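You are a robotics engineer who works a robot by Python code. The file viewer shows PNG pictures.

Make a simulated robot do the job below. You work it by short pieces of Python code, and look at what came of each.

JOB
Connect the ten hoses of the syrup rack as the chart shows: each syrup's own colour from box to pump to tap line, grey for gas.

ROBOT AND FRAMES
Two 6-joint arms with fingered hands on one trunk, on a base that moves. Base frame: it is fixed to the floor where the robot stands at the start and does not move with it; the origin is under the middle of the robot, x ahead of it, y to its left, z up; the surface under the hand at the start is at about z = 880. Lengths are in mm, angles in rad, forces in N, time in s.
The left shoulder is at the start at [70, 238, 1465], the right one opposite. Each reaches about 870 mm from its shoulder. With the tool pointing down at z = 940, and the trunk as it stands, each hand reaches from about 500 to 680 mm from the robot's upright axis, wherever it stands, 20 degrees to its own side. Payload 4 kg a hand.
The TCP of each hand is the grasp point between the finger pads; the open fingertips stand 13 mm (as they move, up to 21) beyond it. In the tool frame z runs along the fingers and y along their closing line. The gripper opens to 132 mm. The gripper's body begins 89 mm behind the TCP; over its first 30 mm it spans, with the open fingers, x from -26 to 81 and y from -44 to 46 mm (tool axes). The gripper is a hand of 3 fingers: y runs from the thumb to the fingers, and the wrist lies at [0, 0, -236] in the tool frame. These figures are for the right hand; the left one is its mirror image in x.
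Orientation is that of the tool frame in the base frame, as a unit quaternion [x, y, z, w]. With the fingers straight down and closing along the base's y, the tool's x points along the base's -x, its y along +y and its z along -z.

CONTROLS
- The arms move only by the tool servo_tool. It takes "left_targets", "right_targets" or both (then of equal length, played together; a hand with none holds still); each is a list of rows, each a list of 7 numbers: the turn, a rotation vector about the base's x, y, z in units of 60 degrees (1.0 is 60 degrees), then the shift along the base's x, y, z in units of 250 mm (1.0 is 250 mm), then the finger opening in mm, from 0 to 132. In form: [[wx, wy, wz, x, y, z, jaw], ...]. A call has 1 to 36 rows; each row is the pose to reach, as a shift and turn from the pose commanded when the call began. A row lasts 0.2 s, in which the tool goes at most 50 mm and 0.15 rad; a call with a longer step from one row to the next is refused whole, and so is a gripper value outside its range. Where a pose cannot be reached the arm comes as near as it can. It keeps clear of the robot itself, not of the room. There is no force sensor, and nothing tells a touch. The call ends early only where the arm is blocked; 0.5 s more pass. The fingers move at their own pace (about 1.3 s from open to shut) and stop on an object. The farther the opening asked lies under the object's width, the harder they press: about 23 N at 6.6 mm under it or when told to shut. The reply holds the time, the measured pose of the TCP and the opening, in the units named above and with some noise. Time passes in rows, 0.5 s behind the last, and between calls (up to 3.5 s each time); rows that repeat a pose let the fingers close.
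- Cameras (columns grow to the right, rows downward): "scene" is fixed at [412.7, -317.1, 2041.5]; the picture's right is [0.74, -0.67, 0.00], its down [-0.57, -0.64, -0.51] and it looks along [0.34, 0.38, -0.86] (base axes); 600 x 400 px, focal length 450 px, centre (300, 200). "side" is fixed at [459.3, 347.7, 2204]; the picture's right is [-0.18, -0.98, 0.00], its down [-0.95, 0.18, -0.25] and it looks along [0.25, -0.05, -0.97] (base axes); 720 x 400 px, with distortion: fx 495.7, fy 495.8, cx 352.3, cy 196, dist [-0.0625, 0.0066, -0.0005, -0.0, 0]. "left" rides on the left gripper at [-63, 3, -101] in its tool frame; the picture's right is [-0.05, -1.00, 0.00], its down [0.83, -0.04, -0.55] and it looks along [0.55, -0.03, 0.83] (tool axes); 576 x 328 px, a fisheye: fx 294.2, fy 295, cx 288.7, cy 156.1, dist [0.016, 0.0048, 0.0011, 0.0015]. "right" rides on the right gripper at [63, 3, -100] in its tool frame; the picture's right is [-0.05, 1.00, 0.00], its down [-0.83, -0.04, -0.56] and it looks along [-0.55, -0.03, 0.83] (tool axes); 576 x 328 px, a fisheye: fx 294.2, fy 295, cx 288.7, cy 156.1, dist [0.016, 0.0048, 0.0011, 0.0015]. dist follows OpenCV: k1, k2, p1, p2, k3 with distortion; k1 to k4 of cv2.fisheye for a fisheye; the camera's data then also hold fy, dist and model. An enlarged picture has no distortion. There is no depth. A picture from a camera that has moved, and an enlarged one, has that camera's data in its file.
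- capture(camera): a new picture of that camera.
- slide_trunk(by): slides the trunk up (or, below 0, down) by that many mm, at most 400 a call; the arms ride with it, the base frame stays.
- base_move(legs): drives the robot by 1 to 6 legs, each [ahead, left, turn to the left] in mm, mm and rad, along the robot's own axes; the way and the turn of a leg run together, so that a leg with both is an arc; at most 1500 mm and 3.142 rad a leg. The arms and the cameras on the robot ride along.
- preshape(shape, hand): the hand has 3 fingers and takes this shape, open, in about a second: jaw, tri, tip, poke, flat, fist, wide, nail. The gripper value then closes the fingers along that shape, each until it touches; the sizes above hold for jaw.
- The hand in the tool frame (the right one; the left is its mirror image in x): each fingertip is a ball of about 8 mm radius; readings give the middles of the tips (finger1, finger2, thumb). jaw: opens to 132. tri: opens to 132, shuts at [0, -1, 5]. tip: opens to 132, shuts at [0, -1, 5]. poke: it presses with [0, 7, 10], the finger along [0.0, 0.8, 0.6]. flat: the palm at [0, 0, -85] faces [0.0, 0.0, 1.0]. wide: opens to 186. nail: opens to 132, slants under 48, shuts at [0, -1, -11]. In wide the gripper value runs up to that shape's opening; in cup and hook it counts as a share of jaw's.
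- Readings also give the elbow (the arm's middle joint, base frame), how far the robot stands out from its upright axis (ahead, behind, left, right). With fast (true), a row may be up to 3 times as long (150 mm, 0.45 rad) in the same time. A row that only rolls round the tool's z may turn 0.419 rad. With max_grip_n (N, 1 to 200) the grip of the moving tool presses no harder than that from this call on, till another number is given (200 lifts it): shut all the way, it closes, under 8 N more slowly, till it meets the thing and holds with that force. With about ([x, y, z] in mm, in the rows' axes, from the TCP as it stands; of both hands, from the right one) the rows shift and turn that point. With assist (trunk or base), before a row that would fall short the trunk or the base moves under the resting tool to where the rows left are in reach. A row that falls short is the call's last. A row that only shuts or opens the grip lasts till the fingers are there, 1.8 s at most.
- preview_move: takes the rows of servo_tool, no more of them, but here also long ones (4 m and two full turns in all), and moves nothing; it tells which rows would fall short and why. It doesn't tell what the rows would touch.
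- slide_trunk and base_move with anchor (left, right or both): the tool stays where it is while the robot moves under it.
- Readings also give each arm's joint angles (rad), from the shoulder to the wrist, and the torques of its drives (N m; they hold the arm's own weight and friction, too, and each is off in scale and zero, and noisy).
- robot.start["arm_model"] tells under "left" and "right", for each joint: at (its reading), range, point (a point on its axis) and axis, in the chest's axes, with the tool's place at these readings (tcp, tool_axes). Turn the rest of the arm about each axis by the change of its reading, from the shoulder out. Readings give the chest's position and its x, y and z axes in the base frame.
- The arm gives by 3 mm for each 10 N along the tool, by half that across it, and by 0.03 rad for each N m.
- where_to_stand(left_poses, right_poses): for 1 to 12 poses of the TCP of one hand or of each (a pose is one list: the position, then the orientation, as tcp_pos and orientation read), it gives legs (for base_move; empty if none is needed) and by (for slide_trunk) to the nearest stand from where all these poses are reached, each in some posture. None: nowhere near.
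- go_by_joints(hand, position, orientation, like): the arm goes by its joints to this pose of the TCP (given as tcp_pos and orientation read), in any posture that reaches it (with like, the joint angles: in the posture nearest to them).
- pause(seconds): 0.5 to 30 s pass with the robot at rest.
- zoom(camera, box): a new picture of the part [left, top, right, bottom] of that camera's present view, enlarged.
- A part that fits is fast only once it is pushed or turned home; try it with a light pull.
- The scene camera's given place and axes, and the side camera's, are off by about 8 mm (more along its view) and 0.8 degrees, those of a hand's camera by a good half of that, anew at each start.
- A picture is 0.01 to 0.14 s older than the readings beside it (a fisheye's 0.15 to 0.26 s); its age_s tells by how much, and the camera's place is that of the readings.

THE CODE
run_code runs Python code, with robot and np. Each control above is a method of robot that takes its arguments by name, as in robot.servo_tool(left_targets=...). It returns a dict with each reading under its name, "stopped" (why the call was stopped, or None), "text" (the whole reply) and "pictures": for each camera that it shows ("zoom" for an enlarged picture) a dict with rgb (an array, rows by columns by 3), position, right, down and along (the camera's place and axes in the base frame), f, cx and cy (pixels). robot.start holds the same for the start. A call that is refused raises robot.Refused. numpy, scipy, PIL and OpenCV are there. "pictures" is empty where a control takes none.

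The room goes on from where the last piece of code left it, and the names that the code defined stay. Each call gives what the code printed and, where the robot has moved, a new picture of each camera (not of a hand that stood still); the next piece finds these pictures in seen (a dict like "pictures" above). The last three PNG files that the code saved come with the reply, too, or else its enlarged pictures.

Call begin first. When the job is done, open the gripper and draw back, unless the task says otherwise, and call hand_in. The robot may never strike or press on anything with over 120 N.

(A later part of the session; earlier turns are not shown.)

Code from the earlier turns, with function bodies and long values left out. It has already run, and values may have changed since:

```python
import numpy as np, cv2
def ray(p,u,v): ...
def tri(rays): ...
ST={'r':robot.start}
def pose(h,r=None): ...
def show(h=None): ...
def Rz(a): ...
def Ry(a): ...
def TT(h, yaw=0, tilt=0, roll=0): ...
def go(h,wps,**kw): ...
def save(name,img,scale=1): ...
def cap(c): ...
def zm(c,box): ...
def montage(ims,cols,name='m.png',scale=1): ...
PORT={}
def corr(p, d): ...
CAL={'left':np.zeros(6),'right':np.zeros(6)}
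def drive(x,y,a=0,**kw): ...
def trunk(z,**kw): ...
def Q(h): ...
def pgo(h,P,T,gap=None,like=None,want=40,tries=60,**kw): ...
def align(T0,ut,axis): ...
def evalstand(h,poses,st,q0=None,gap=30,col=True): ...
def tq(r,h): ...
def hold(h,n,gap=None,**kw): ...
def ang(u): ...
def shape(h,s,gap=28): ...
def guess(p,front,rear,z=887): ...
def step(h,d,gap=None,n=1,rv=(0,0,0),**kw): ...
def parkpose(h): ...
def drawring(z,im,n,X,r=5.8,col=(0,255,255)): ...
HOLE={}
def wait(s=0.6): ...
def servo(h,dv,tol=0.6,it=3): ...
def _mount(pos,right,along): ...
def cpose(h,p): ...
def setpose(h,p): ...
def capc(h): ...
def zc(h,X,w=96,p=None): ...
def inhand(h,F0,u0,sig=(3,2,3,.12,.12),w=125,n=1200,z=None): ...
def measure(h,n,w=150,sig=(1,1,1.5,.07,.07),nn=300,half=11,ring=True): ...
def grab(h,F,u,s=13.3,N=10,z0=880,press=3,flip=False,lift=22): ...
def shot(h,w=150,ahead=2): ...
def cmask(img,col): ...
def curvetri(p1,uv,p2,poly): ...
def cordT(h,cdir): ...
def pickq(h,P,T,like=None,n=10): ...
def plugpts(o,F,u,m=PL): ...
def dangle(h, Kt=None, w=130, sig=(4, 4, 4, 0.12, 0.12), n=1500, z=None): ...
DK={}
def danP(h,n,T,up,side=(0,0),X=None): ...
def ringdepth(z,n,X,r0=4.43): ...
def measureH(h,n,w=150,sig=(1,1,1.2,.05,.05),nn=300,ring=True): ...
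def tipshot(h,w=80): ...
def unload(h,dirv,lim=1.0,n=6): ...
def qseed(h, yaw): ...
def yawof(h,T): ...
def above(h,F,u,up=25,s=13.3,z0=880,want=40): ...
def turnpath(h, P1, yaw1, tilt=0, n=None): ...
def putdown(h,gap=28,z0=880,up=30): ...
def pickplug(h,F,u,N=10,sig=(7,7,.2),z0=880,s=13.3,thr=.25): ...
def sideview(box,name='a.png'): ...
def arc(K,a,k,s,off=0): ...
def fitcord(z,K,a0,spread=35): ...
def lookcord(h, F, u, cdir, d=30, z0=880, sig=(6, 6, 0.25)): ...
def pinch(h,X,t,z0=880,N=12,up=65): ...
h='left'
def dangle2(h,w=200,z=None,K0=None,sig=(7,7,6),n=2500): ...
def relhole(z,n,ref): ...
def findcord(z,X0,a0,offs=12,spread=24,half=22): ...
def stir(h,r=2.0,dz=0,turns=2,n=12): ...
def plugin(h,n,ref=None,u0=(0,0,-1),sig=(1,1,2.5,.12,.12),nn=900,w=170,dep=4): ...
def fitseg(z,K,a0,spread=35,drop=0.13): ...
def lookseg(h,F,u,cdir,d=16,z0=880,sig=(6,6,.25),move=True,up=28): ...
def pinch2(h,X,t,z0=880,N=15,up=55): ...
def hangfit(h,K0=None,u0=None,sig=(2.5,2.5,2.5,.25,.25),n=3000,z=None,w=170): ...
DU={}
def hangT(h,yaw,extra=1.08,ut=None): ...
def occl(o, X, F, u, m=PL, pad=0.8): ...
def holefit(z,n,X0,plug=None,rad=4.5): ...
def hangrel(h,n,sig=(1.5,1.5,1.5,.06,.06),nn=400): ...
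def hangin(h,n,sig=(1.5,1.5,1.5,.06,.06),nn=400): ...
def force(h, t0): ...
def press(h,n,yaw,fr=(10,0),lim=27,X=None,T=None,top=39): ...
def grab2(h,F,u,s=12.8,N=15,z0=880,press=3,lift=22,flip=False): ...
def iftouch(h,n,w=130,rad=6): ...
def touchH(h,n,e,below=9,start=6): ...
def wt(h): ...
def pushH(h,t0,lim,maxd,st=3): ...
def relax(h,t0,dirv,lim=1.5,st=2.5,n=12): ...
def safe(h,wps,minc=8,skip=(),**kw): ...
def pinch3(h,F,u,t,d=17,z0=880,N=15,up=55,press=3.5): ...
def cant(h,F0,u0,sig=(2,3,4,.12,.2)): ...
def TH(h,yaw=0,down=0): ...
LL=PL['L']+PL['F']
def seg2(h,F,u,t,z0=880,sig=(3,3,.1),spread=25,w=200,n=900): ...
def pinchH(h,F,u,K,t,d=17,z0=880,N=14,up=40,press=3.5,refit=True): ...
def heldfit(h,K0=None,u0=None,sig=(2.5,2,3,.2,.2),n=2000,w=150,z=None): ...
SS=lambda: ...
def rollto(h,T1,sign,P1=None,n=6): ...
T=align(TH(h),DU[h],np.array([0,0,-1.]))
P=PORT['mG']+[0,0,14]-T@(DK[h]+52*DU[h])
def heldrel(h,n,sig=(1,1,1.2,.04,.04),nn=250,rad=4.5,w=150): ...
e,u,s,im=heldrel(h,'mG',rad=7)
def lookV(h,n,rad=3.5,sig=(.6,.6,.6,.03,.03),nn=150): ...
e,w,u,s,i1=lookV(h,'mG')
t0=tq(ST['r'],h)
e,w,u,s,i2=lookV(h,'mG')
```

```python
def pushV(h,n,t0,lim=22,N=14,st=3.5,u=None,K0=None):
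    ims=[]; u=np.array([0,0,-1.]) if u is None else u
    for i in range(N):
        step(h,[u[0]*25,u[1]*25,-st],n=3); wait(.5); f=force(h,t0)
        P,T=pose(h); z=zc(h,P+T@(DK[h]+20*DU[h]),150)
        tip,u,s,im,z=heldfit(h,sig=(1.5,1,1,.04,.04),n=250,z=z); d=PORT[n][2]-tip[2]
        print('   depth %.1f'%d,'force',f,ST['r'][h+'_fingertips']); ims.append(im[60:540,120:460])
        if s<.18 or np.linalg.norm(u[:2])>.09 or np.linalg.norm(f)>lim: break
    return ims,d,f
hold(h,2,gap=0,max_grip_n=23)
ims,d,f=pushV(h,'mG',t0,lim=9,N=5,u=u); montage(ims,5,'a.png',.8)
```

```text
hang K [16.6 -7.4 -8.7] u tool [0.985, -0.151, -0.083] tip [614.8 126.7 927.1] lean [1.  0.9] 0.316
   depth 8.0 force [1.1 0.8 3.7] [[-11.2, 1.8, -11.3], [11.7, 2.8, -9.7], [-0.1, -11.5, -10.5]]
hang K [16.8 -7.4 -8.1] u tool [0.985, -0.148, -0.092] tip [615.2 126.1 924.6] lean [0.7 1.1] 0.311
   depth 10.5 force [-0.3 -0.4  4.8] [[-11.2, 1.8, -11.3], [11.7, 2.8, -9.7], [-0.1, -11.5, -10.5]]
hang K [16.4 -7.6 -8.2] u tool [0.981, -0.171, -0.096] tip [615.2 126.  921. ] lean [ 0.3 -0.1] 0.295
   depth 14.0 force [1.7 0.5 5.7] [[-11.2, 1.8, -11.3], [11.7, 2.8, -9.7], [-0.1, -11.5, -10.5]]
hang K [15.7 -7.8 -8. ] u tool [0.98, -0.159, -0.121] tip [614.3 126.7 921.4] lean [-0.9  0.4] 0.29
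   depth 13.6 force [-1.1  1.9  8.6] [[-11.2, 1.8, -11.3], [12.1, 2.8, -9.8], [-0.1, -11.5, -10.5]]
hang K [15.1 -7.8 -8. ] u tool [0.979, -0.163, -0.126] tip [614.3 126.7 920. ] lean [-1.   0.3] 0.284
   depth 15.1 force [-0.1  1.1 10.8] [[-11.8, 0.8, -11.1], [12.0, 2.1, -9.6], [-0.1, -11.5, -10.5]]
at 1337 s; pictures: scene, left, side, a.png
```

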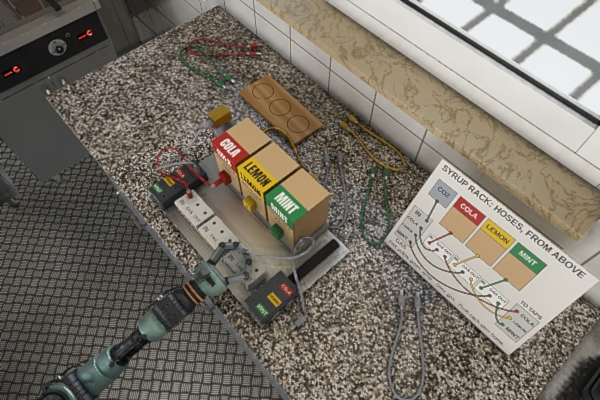

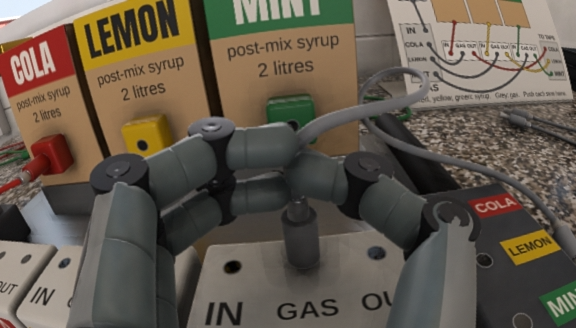

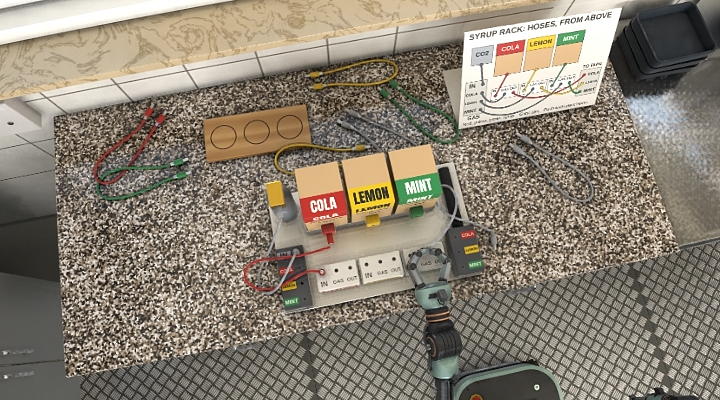

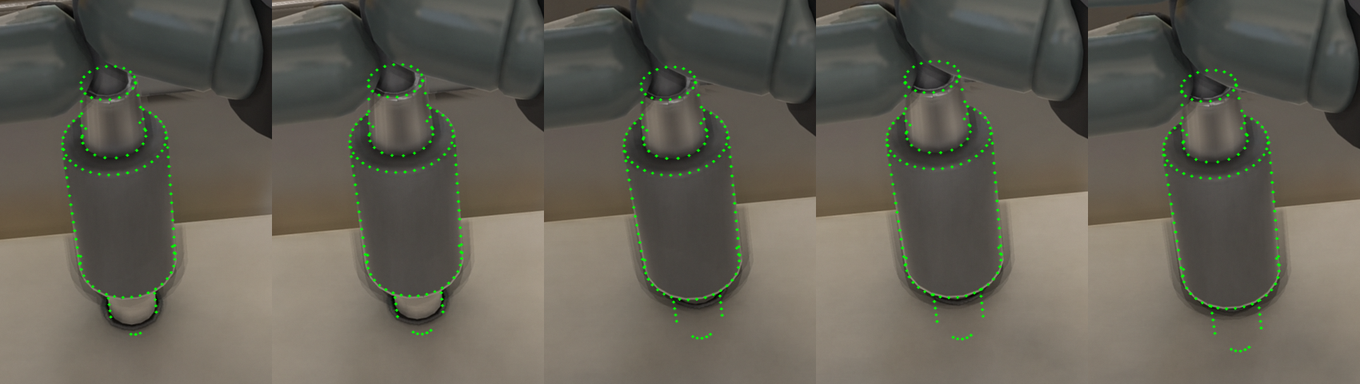

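```python
ims,d,f=pushV(h,'mG',t0,lim=22,N=7,st=4); montage(ims,7,'a.png',.6)
```

```text
hang K [14.6 -7.6 -7.5] u tool [0.982, -0.16, -0.103] tip [615.  126.8 920.2] lean [0.7 0.5] 0.288
   depth 14.8 force [ 0.9  1.6 13.5] [[-11.9, 2.1, -11.7], [11.5, 2.9, -9.6], [-0.1, -11.5, -10.5]]
hang K [14.6 -8.1 -7.1] u tool [0.985, -0.144, -0.098] tip [614.5 127.1 915.4] lean [0.8 1.3] 0.249
   depth 19.6 force [ 1.7  0.8 13.8] [[-11.9, 2.1, -11.7], [12.5, 2.2, -8.7], [-0.1, -11.5, -10.5]]
hang K [14.2 -7.9 -6.8] u tool [0.984, -0.131, -0.118] tip [614.6 127.5 915.1] lean [-0.1  2.3] 0.227
   depth 20.0 force [ 0.4  3.6 19.3] [[-11.9, 2.1, -11.7], [11.7, 3.1, -8.0], [-0.1, -11.5, -10.5]]
hang K [13.8 -7.8 -6. ] u tool [0.985, -0.127, -0.116] tip [616.8 127.7 914.6] lean [0.3 2.5] 0.223
   depth 20.5 force [ 2.3  4.7 23.6] [[-11.9, 2.1, -11.7], [11.7, 3.1, -8.0], [-0.2, -10.0, -11.3]]
at 1343 s; pictures: scene, left, side, a.png
```

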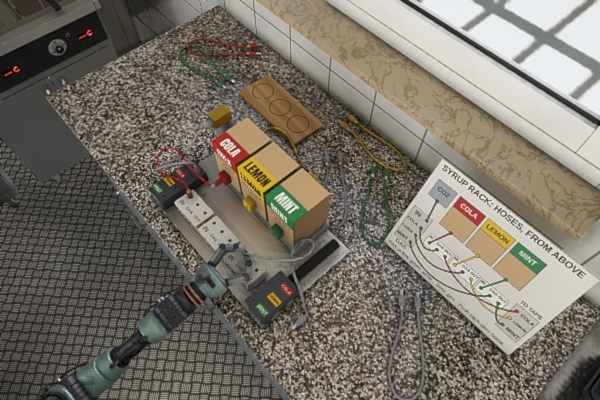

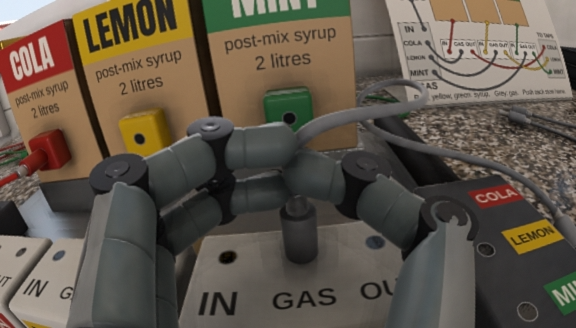

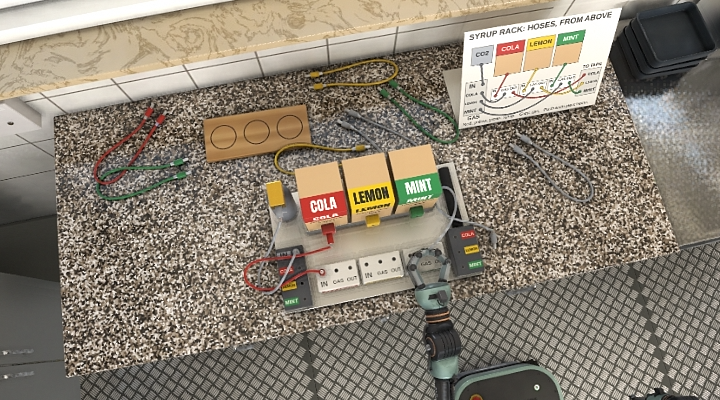

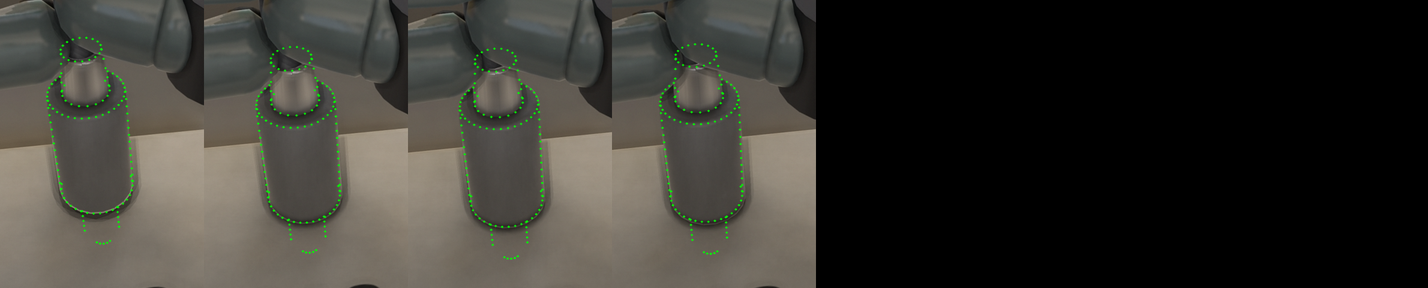

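```python
relax(h,t0,[0,0,1]); hold(h,3,gap=27); step(h,[-60,0,0],n=6); wait(1)
p=capc(h); save('a.png',p['rgb'],1.5); zs=sideview([380,160,540,300],'b.png')
```

```text
relaxed [ 0.3  0.4 -0.5]
at 1351 s; pictures: scene, left, side, a.png, b.png
```

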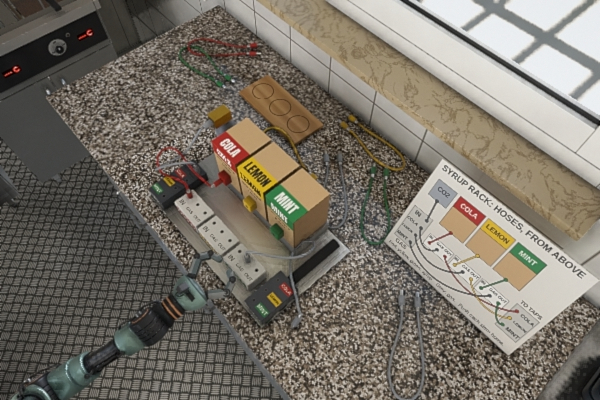

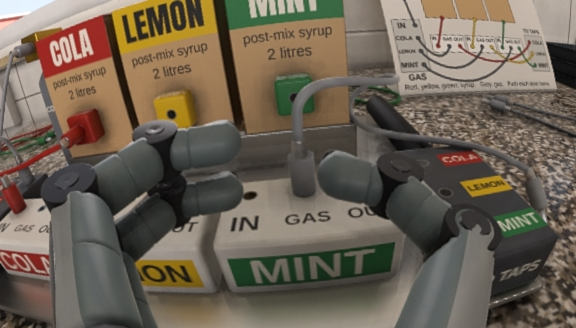

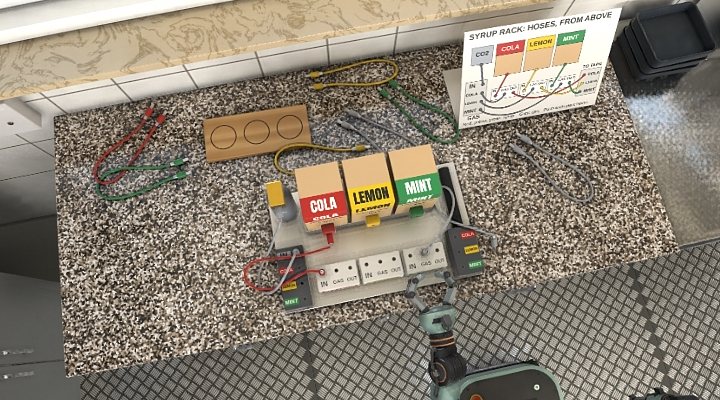

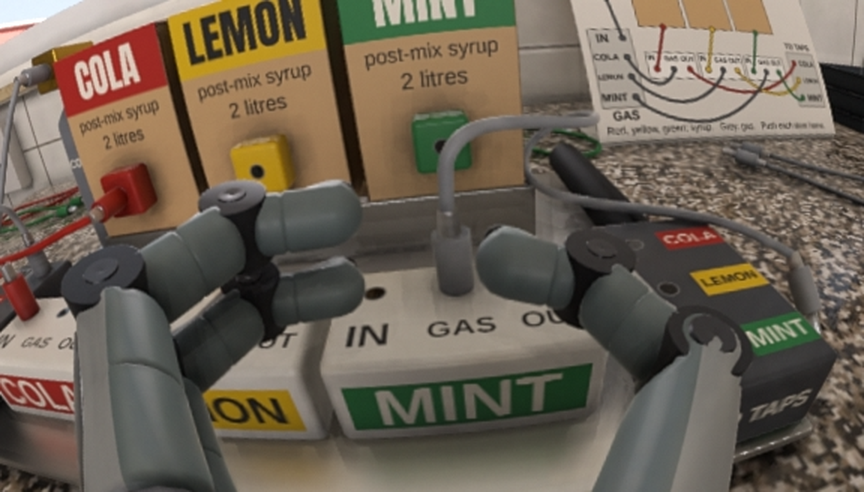

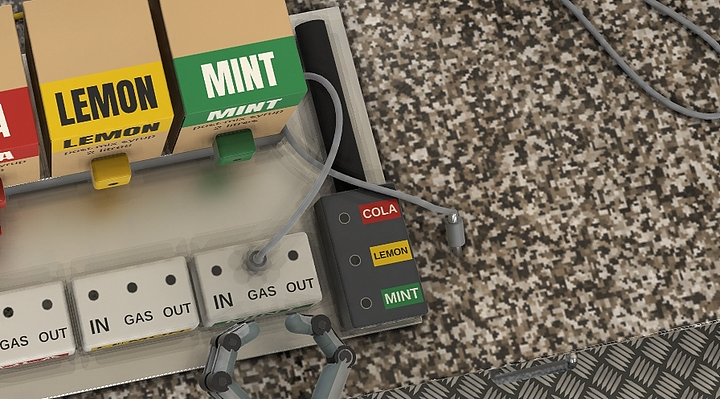

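```python
zs=sideview([490,120,610,210],'b.png')
trunk(1400); shape(h,'nail',15)
drive(120,-400,0)
```

```text
base [126.3, -392.5, 0.011] None
at 1358 s; pictures: scene, right, left, side, b.png
```

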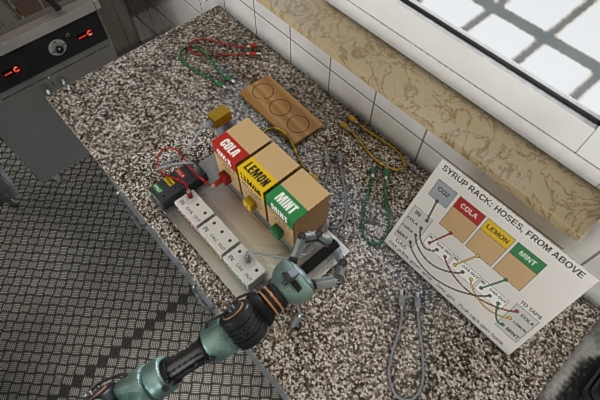

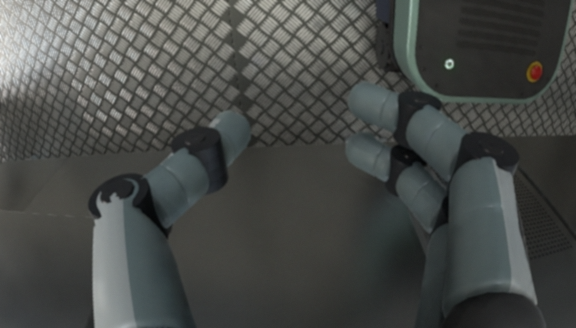

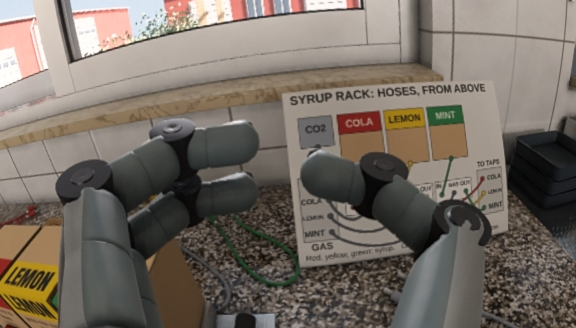

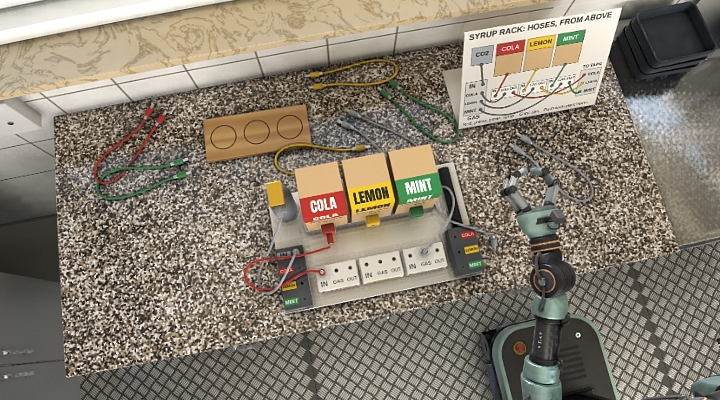

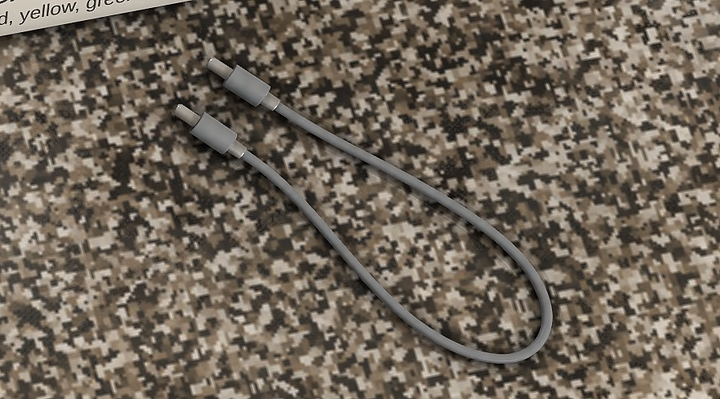

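```python
def aboveH(h,F,u,t=None,z0=880,up=25,d=17,want=40):
    t=-u if t is None else t; X=np.array(F)-LL*u+d*t
    above(h,X,-t,up=up,s=0,z0=z0,want=want)
F0,u0=guess(zs,(197,122),(232,146),888); print(F0,ang(u0))
capc(h); pgo(h,np.array([700,-110,1080.]),TT(h,40,15),like=qseed(h,40))
drive(220,-520,0); trunk(1380); wait()
aboveH(h,F0,u0)
F,u,K,t,sc,im=seg2(h,F0,u0,-u0,sig=(6,6,.15),n=2000); save('a.png',im); show(h)
```

```text
[ 869.9 -207.1  888. ] 41.485556209525384
PREVIEW: left hand would fall short: row 28 (row 28: joint 5 at its end (1 is at the shoulder); short by 4.0 mm and 0.035 rad; the last pose is in reach with the trunk moved by 50.0 mm; with assist the robot looks for a place from which the rows are in reach)
Traceback (most recent call last):
  File "code193", line 5, in <module>
    capc(h); pgo(h,np.array([700,-110,1080.]),TT(h,40,15),like=qseed(h,40))
             ~~~^^^^^^^^^^^^^^^^^^^^^^^^^^^^^^^^^^^^^^^^^^^^^^^^^^^^^^^^^^^
RuntimeError: preview fails
at 1358 s; pictures: scene, side
```

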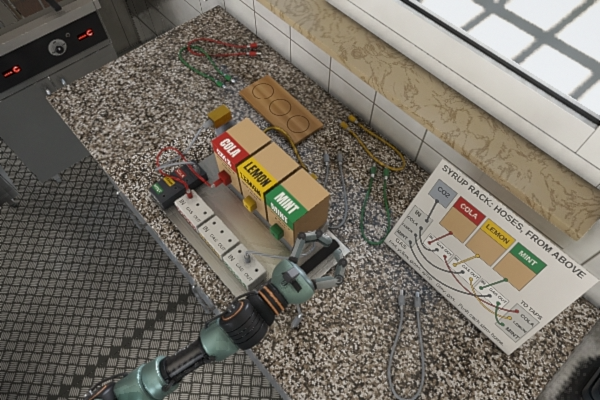

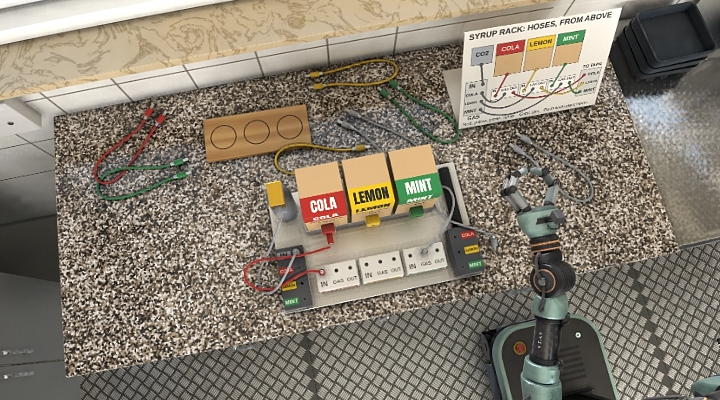

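```python
def TP(h,yaw,pitch):
    # hand turned to yaw as if upright, then pitched ahead about the base's y
    return Ry(-pitch)@TT(h,yaw,0)
capc(h); pgo(h,np.array([720,-90,1070.]),TP(h,40,30),like=qseed(h,40))
drive(220,-520,0); trunk(1380); wait()
aboveH(h,F0,u0)
F,u,K,t,sc,im=seg2(h,F0,u0,-u0,sig=(6,6,.15),n=2000); save('a.png',im); show(h)
```

```text
base [216.1, -522.4, 0.001] None
seg2: F [ 867.2 -203.   891.9] 45 uz 0.1 0.333 K [ 842.2 -228.6  888.2] cord -140 0.46
left P [ 831.1 -241.1  902.2] x [0.75, 0.662, -0.0] z [-0.0, 0.0, -1.0] gap 14.6 q [0.69, 0.08, 0.0, 0.92, 0.06, -1.61, -0.9]
base [216.1, -522.4, 0.001] chest [219.6, -521.3, 1382.6] t 1369.8 stopped None
at 1370 s; pictures: scene, right, left, side, a.png
```

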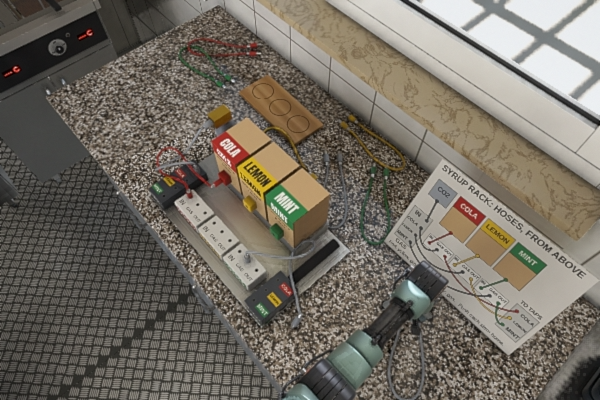

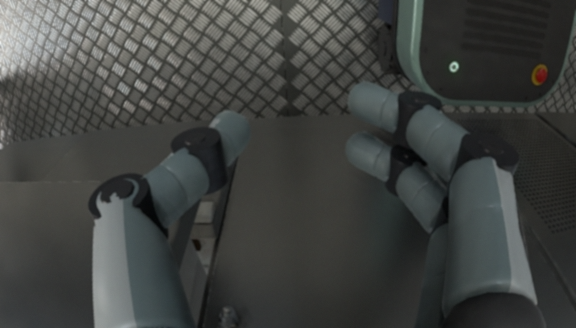

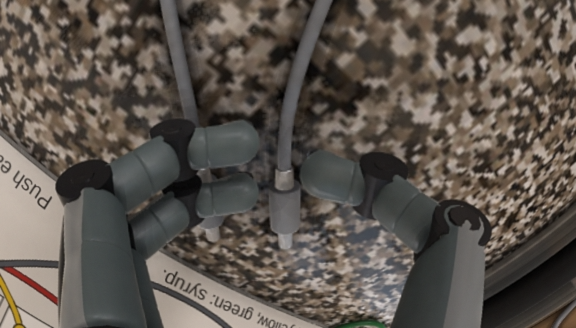

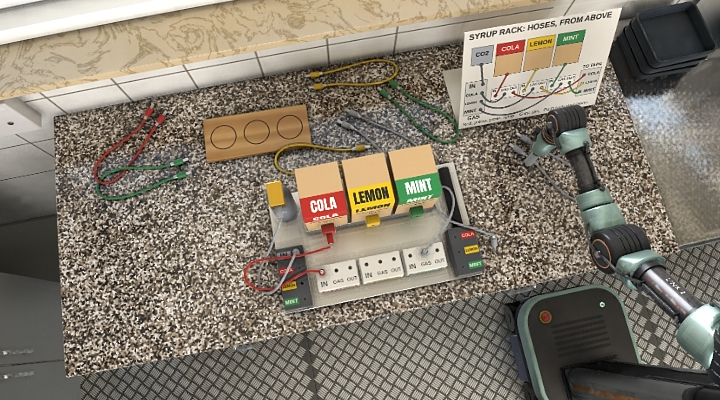

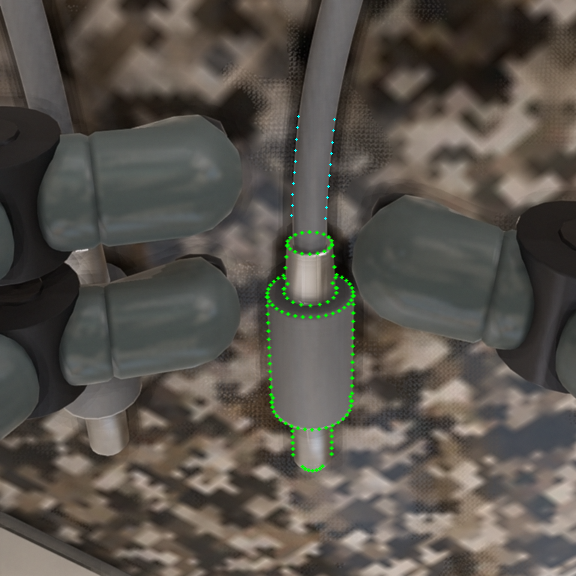

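```python
pinchH(h,F,u,K,t)
tip,u,s,im,z=heldfit(h,[17,-4,-11],[1,0,0]); save('a.png',im)
assert s>.22
trunk(1490); capc(h); P,T=pose(h)
safe(h,[([790,-230,1040],TP(h,20,20)),([740,-225,1140],TP(h,0,50))],step=25,rstep=.08)
drive(0,-520,0,anchor='left'); capc(h)
safe(h,[([690,-225,1330],TT(h,0,70)),([600,-225,1540],TT(h,0,88))],step=30,rstep=.08); wait(1)
go(h,rollto(h,TH(h),-1,[600,-225,1560]),rstep=.12); wait(2); show(h)
```

```text
seg2: F [ 870.3 -202.1  890.9] 45 uz 0.12 0.358 K [ 845.  -227.4  886.7] cord -139 0.32
fix [  1.    0.3 -10.9]
[[-11.8, 3.9, -9.6], [11.4, 6.4, -10.0], [0.1, -11.5, -10.7]]
hang K [16.  -5.3 -8.7] u tool [0.982, -0.184, -0.033] tip [ 871.5 -183.7  925.2] lean [38.6 51.4] 0.384
base [-2.8, -520.9, -0.002] None
left P [ 599.7 -226.8 1560.7] x [-0.003, 0.004, -1.0] z [1.0, -0.004, -0.003] gap 0.0 q [0.64, 0.45, 0.0, 2.33, 0.27, -1.35, 1.88]
base [-2.7, -520.9, -0.002] chest [0.2, -518.9, 1486.8] t 1403.7 stopped None
at 1404 s; pictures: scene, right, left, side, a.png
```

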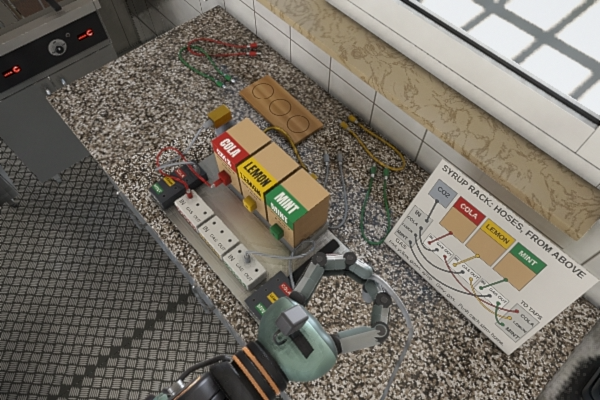

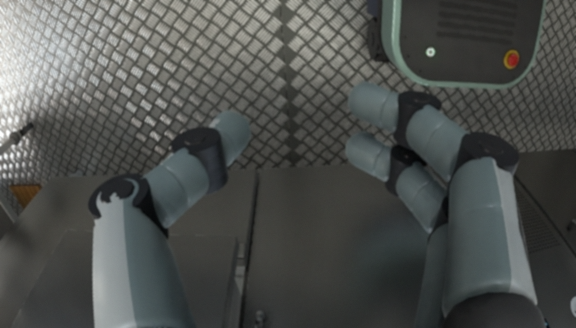

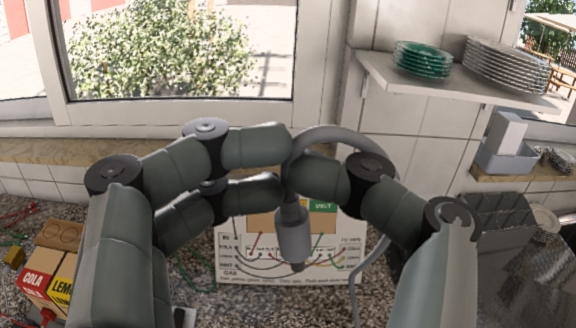

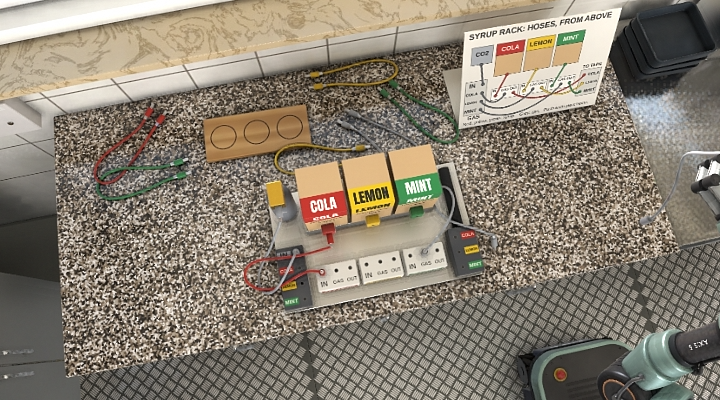

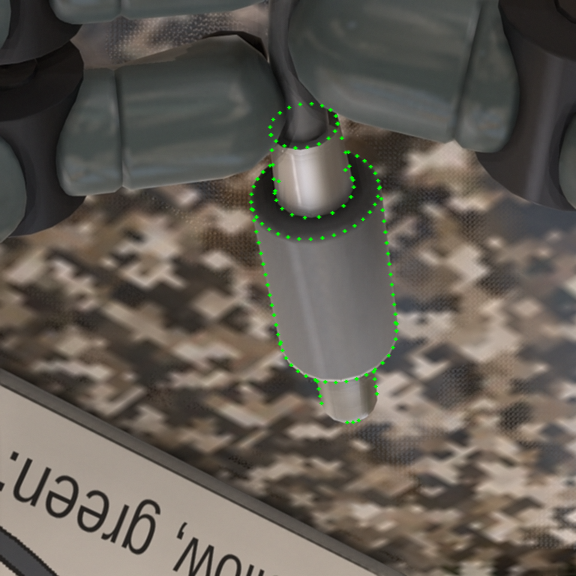

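```python
drive(-25,420,0); capc(h); P,T=pose(h); print(P)
go(h,[(P,TH(h)@Rz(-62))],rstep=.12); wait(2); q1=capc(h)['rgb']
go(h,[(P,TH(h))],rstep=.06); wait(2); show(h)
save('a.png',q1)
```

```text
base [-21.4, 413.2, -0.006] None
[ 580.5  701.2 1557.7]
left P [ 583.2  701.7 1561.2] x [-0.003, -0.001, -1.0] z [1.0, 0.001, -0.003] gap 0.0 q [0.64, 0.44, 0.0, 2.32, 0.25, -1.35, 1.88]
base [-21.3, 413.3, -0.006] chest [-19.4, 412.3, 1485.8] t 1423.5 stopped None
at 1424 s; pictures: scene, right, left, side, a.png
```

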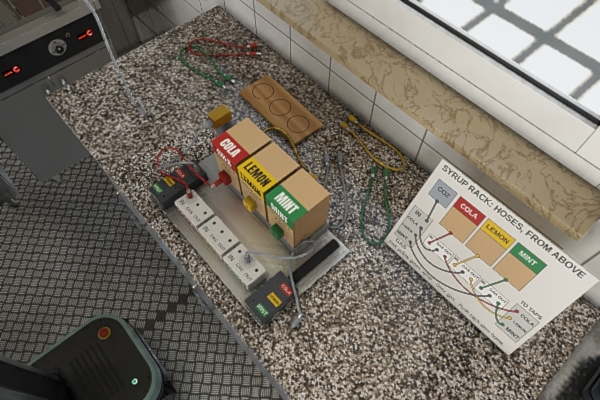

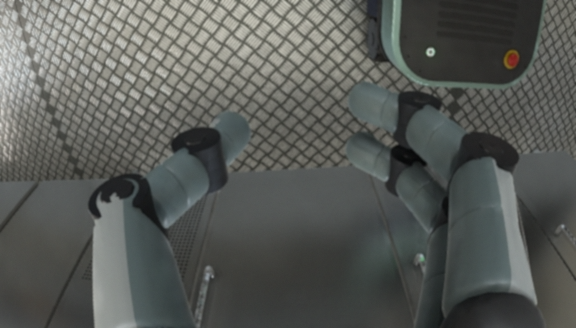

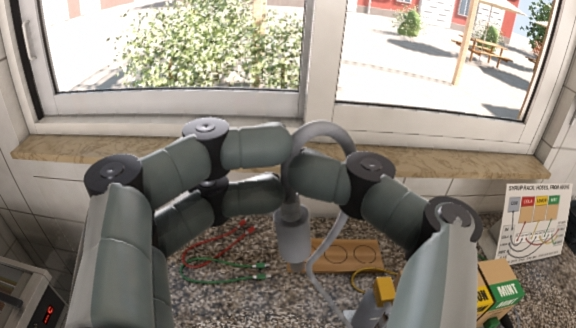

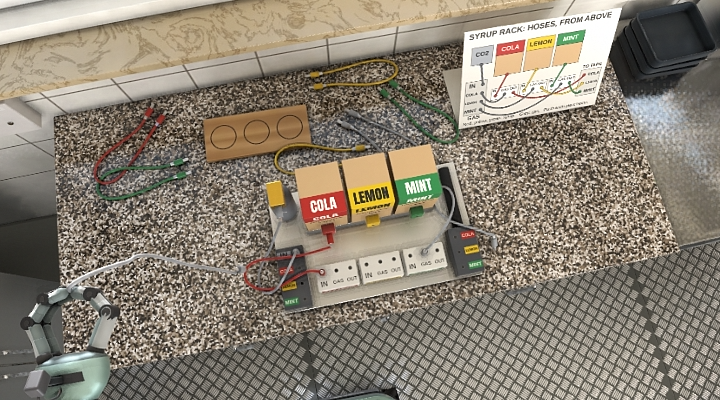

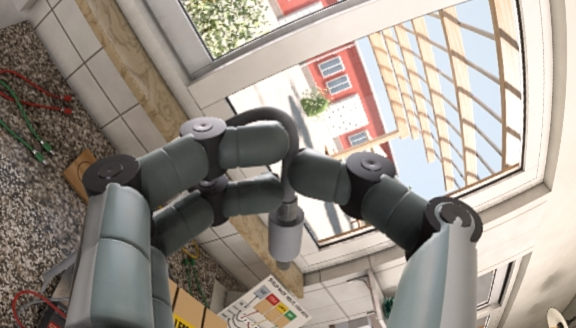

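```python
drive(-25,560,0); trunk(1160); wait(1); capc(h); P,T=pose(h); print(P)
safe(h,[([580,P[1]-20,1100],TH(h))],step=15); wait(1)
p0=cap('side')['rgb']
drive(-25,330,0); wait(1); capc(h); print(pose(h)[0])
tip,u,s,im,z=heldfit(h,sig=(2,2,2.5,.25,.25),n=2500); montage([p0[150:400,0:400],im],2,'a.png')
```

```text
base [-25.5, 565.3, -0.006] None
[ 581.1  850.2 1233. ]
base [-27.9, 326.7, -0.012] None
[ 581.1  593.5 1100.7]
hang K [16.3 -5.  -6.9] u tool [0.988, -0.15, -0.025] tip [ 572.7  580.6 1033.1] lean [-1.6 -8.7] 0.322
at 1453 s; pictures: scene, right, left, side, a.png
```

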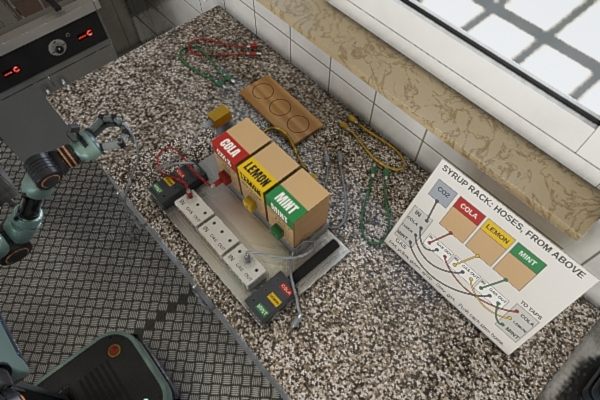

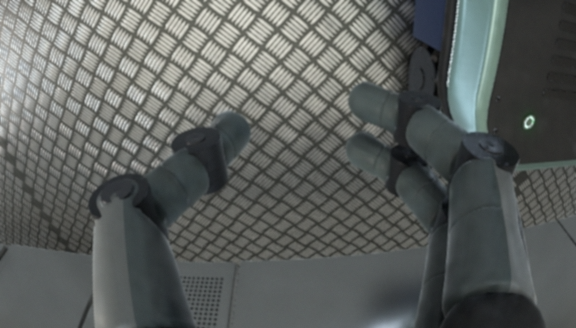

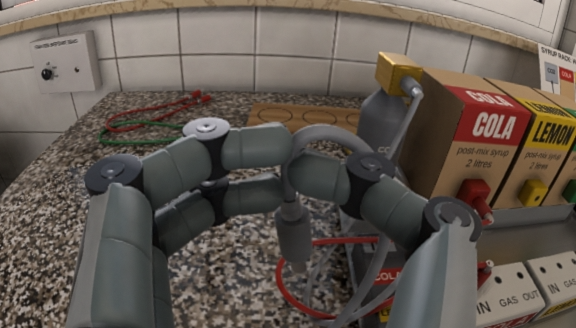

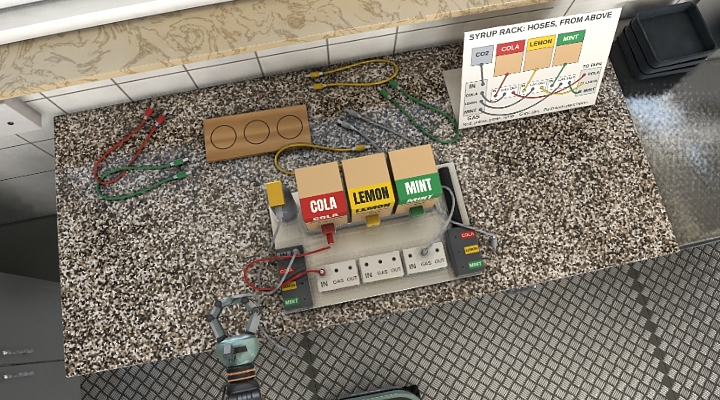

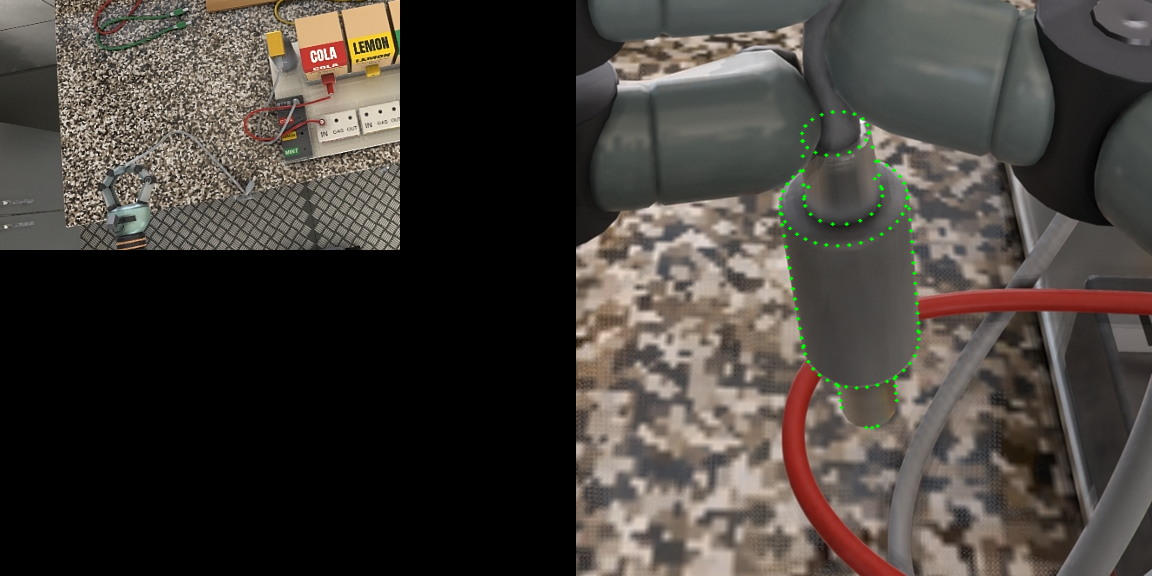

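```python
zs=sideview([170,220,350,400],'b.png')
zz=corr(zm('scene',[60,90,240,250]),CAL['scene']); save('c.png',zz['rgb'])
```

```text
at 1453 s; pictures: b.png, c.png
```

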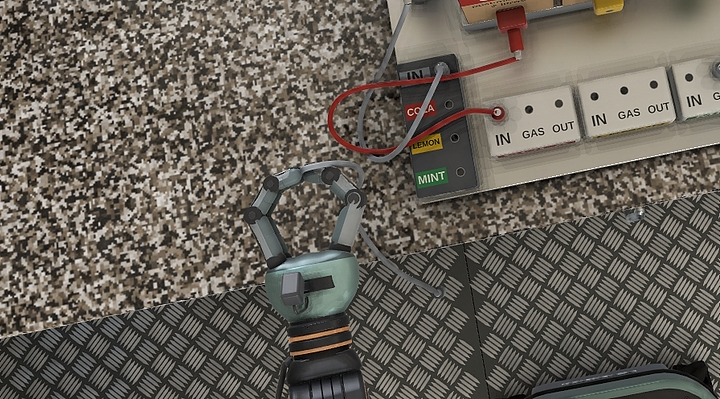

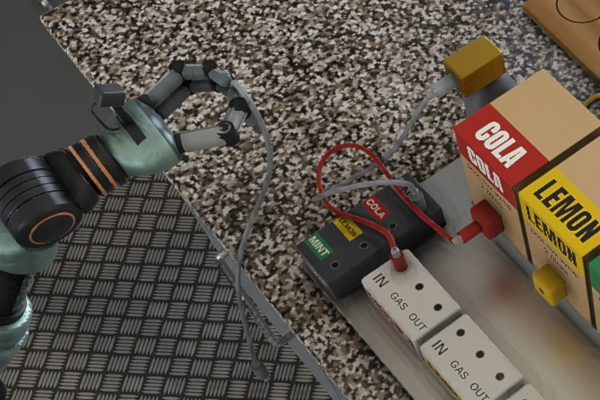

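```python
drive(-190,330,0); trunk(1490); capc(h); P,T=pose(h)
safe(h,[([P[0]+20,P[1]+20,1540],TH(h))],step=15); wait(1)
drive(60,480,0); wait(2); capc(h); print(pose(h)[0])
zs=sideview([0,170,320,400],'b.png')
zz=corr(zm('scene',[30,0,270,160]),CAL['scene']); save('c.png',zz['rgb'])
```

```text
base [-187.1, 333.3, -0.009] None
base [54.3, 484.6, -0.001] None
[ 677.4  774.8 1542.7]
at 1471 s; pictures: scene, right, left, side, b.png, c.png
```

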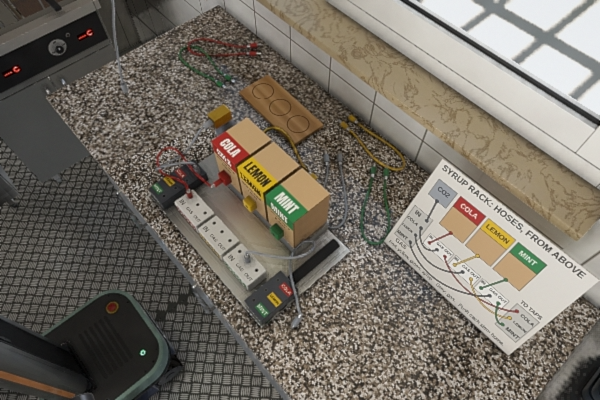

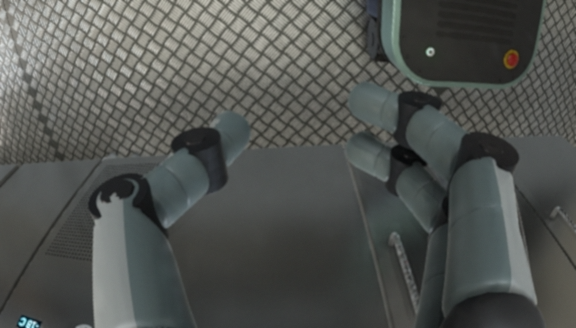

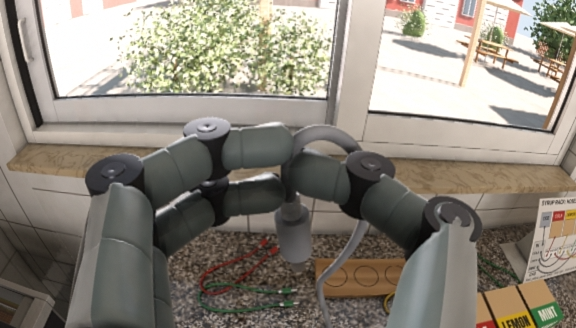

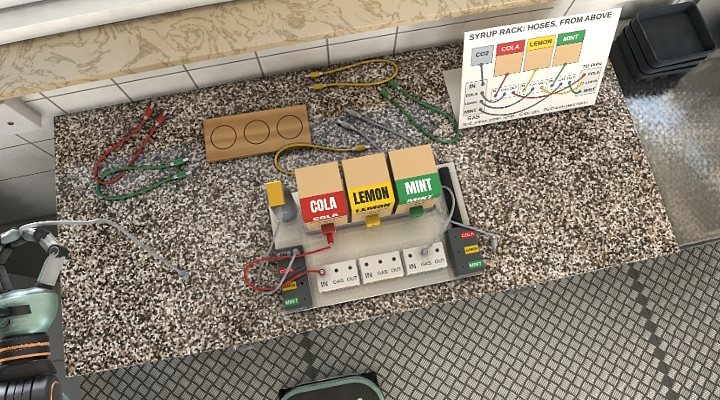

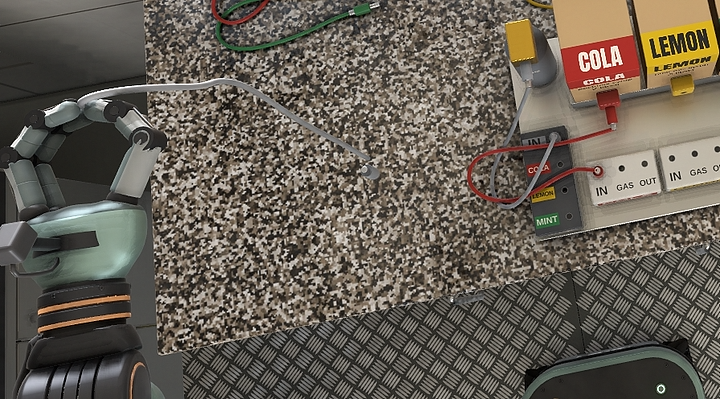

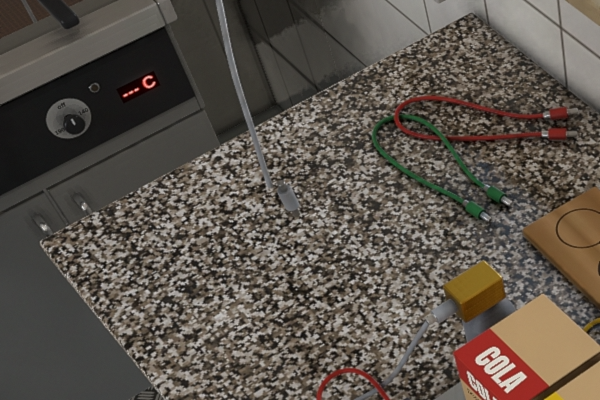

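```python
E,err=tri([ray(zs,377,180),ray(zz,298,213)]); print(E,err)
P,T=pose(h); off=E-P; print(off)
drive(90,640,0); capc(h); P,T=pose(h); print(P,P+off)
zt=880-off[2]-45; trunk(ST['r']['chest position'][2]+zt-P[2]); wait(1); capc(h); print(pose(h)[0]); i0=cap('side')['rgb'][150:400,0:400]
drive(60,500,0); trunk(1200); i1=cap('side')['rgb'][150:400,0:400]; print(pose(h)[0])
drive(20,370,0); trunk(1150); i2=cap('side')['rgb'][150:400,0:400]; print(pose(h)[0])
montage([i0,i1,i2],3,'a.png')
```

```text
[ 667.9  672.6 1108.5] [29.51, 29.51]
[  -9.5 -102.2 -434.2]
base [88.6, 633.9, 0.005] None
[ 709.9  935.4 1542.9] [ 700.4  833.2 1108.7]
[ 709.6  936.5 1269.3]
base [60.2, 507.4, 0.013] None
[ 680.4  808.5 1254.7]
base [20.9, 365.9, 0.004] None
[ 641.4  664.  1203.8]
at 1493 s; pictures: scene, right, left, side, a.png
```

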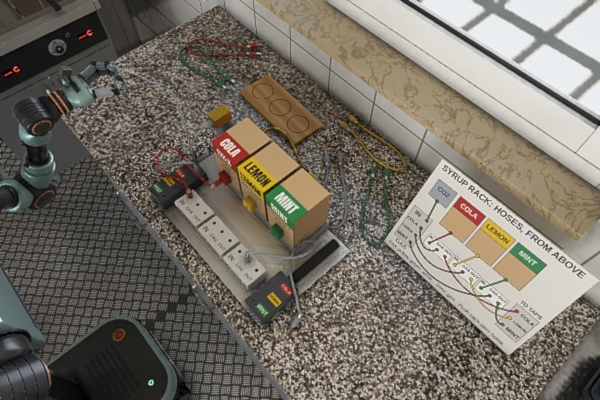

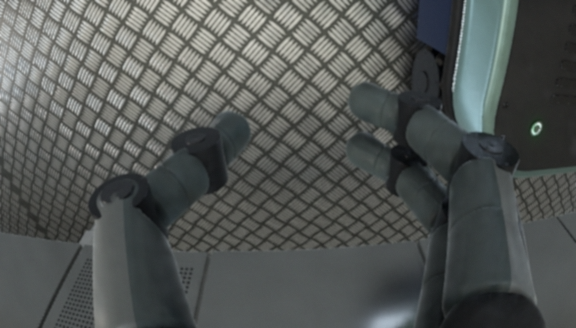

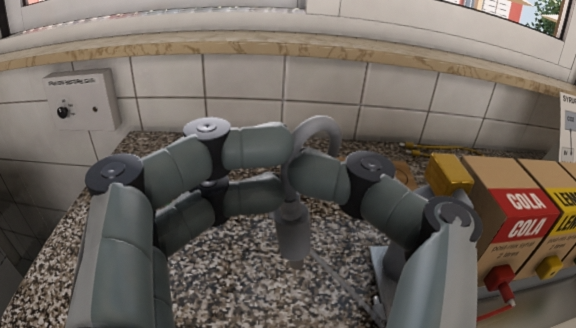

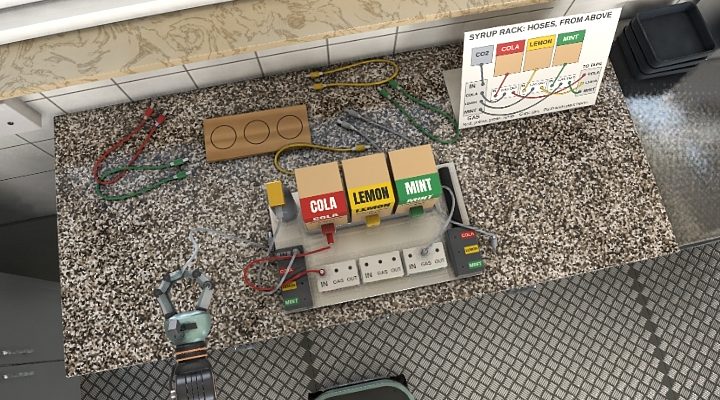

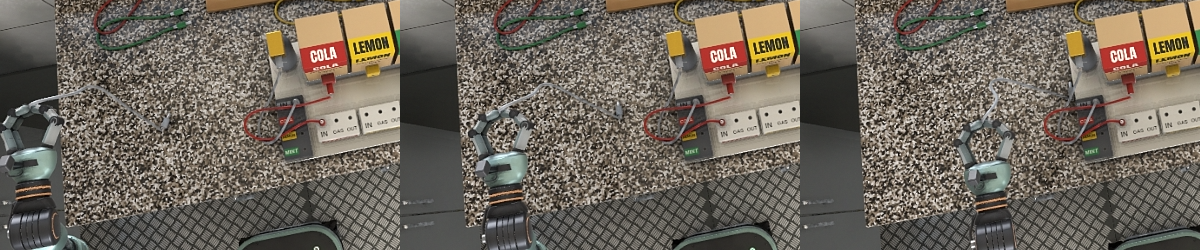

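```python
drive(20,480,0); trunk(1490); wait(1)
drive(-270,200,0); wait(1); trunk(1160); capc(h); P,T=pose(h); print(P)
safe(h,[([P[0],P[1],1100],TH(h))],step=15); wait(1)
i0=cap('scene')['rgb']
drive(-120,165,0); wait(1); capc(h); print(pose(h)[0]); save('a.png',i0)
```

```text
base [24.3, 482.5, 0.006] None
base [-276.0, 198.0, 0.012] None
[ 345.4  498.8 1214.7]
base [-112.2, 165.1, 0.006] None
[ 506.9  462.5 1100.1]
at 1528 s; pictures: scene, right, left, side, a.png
```

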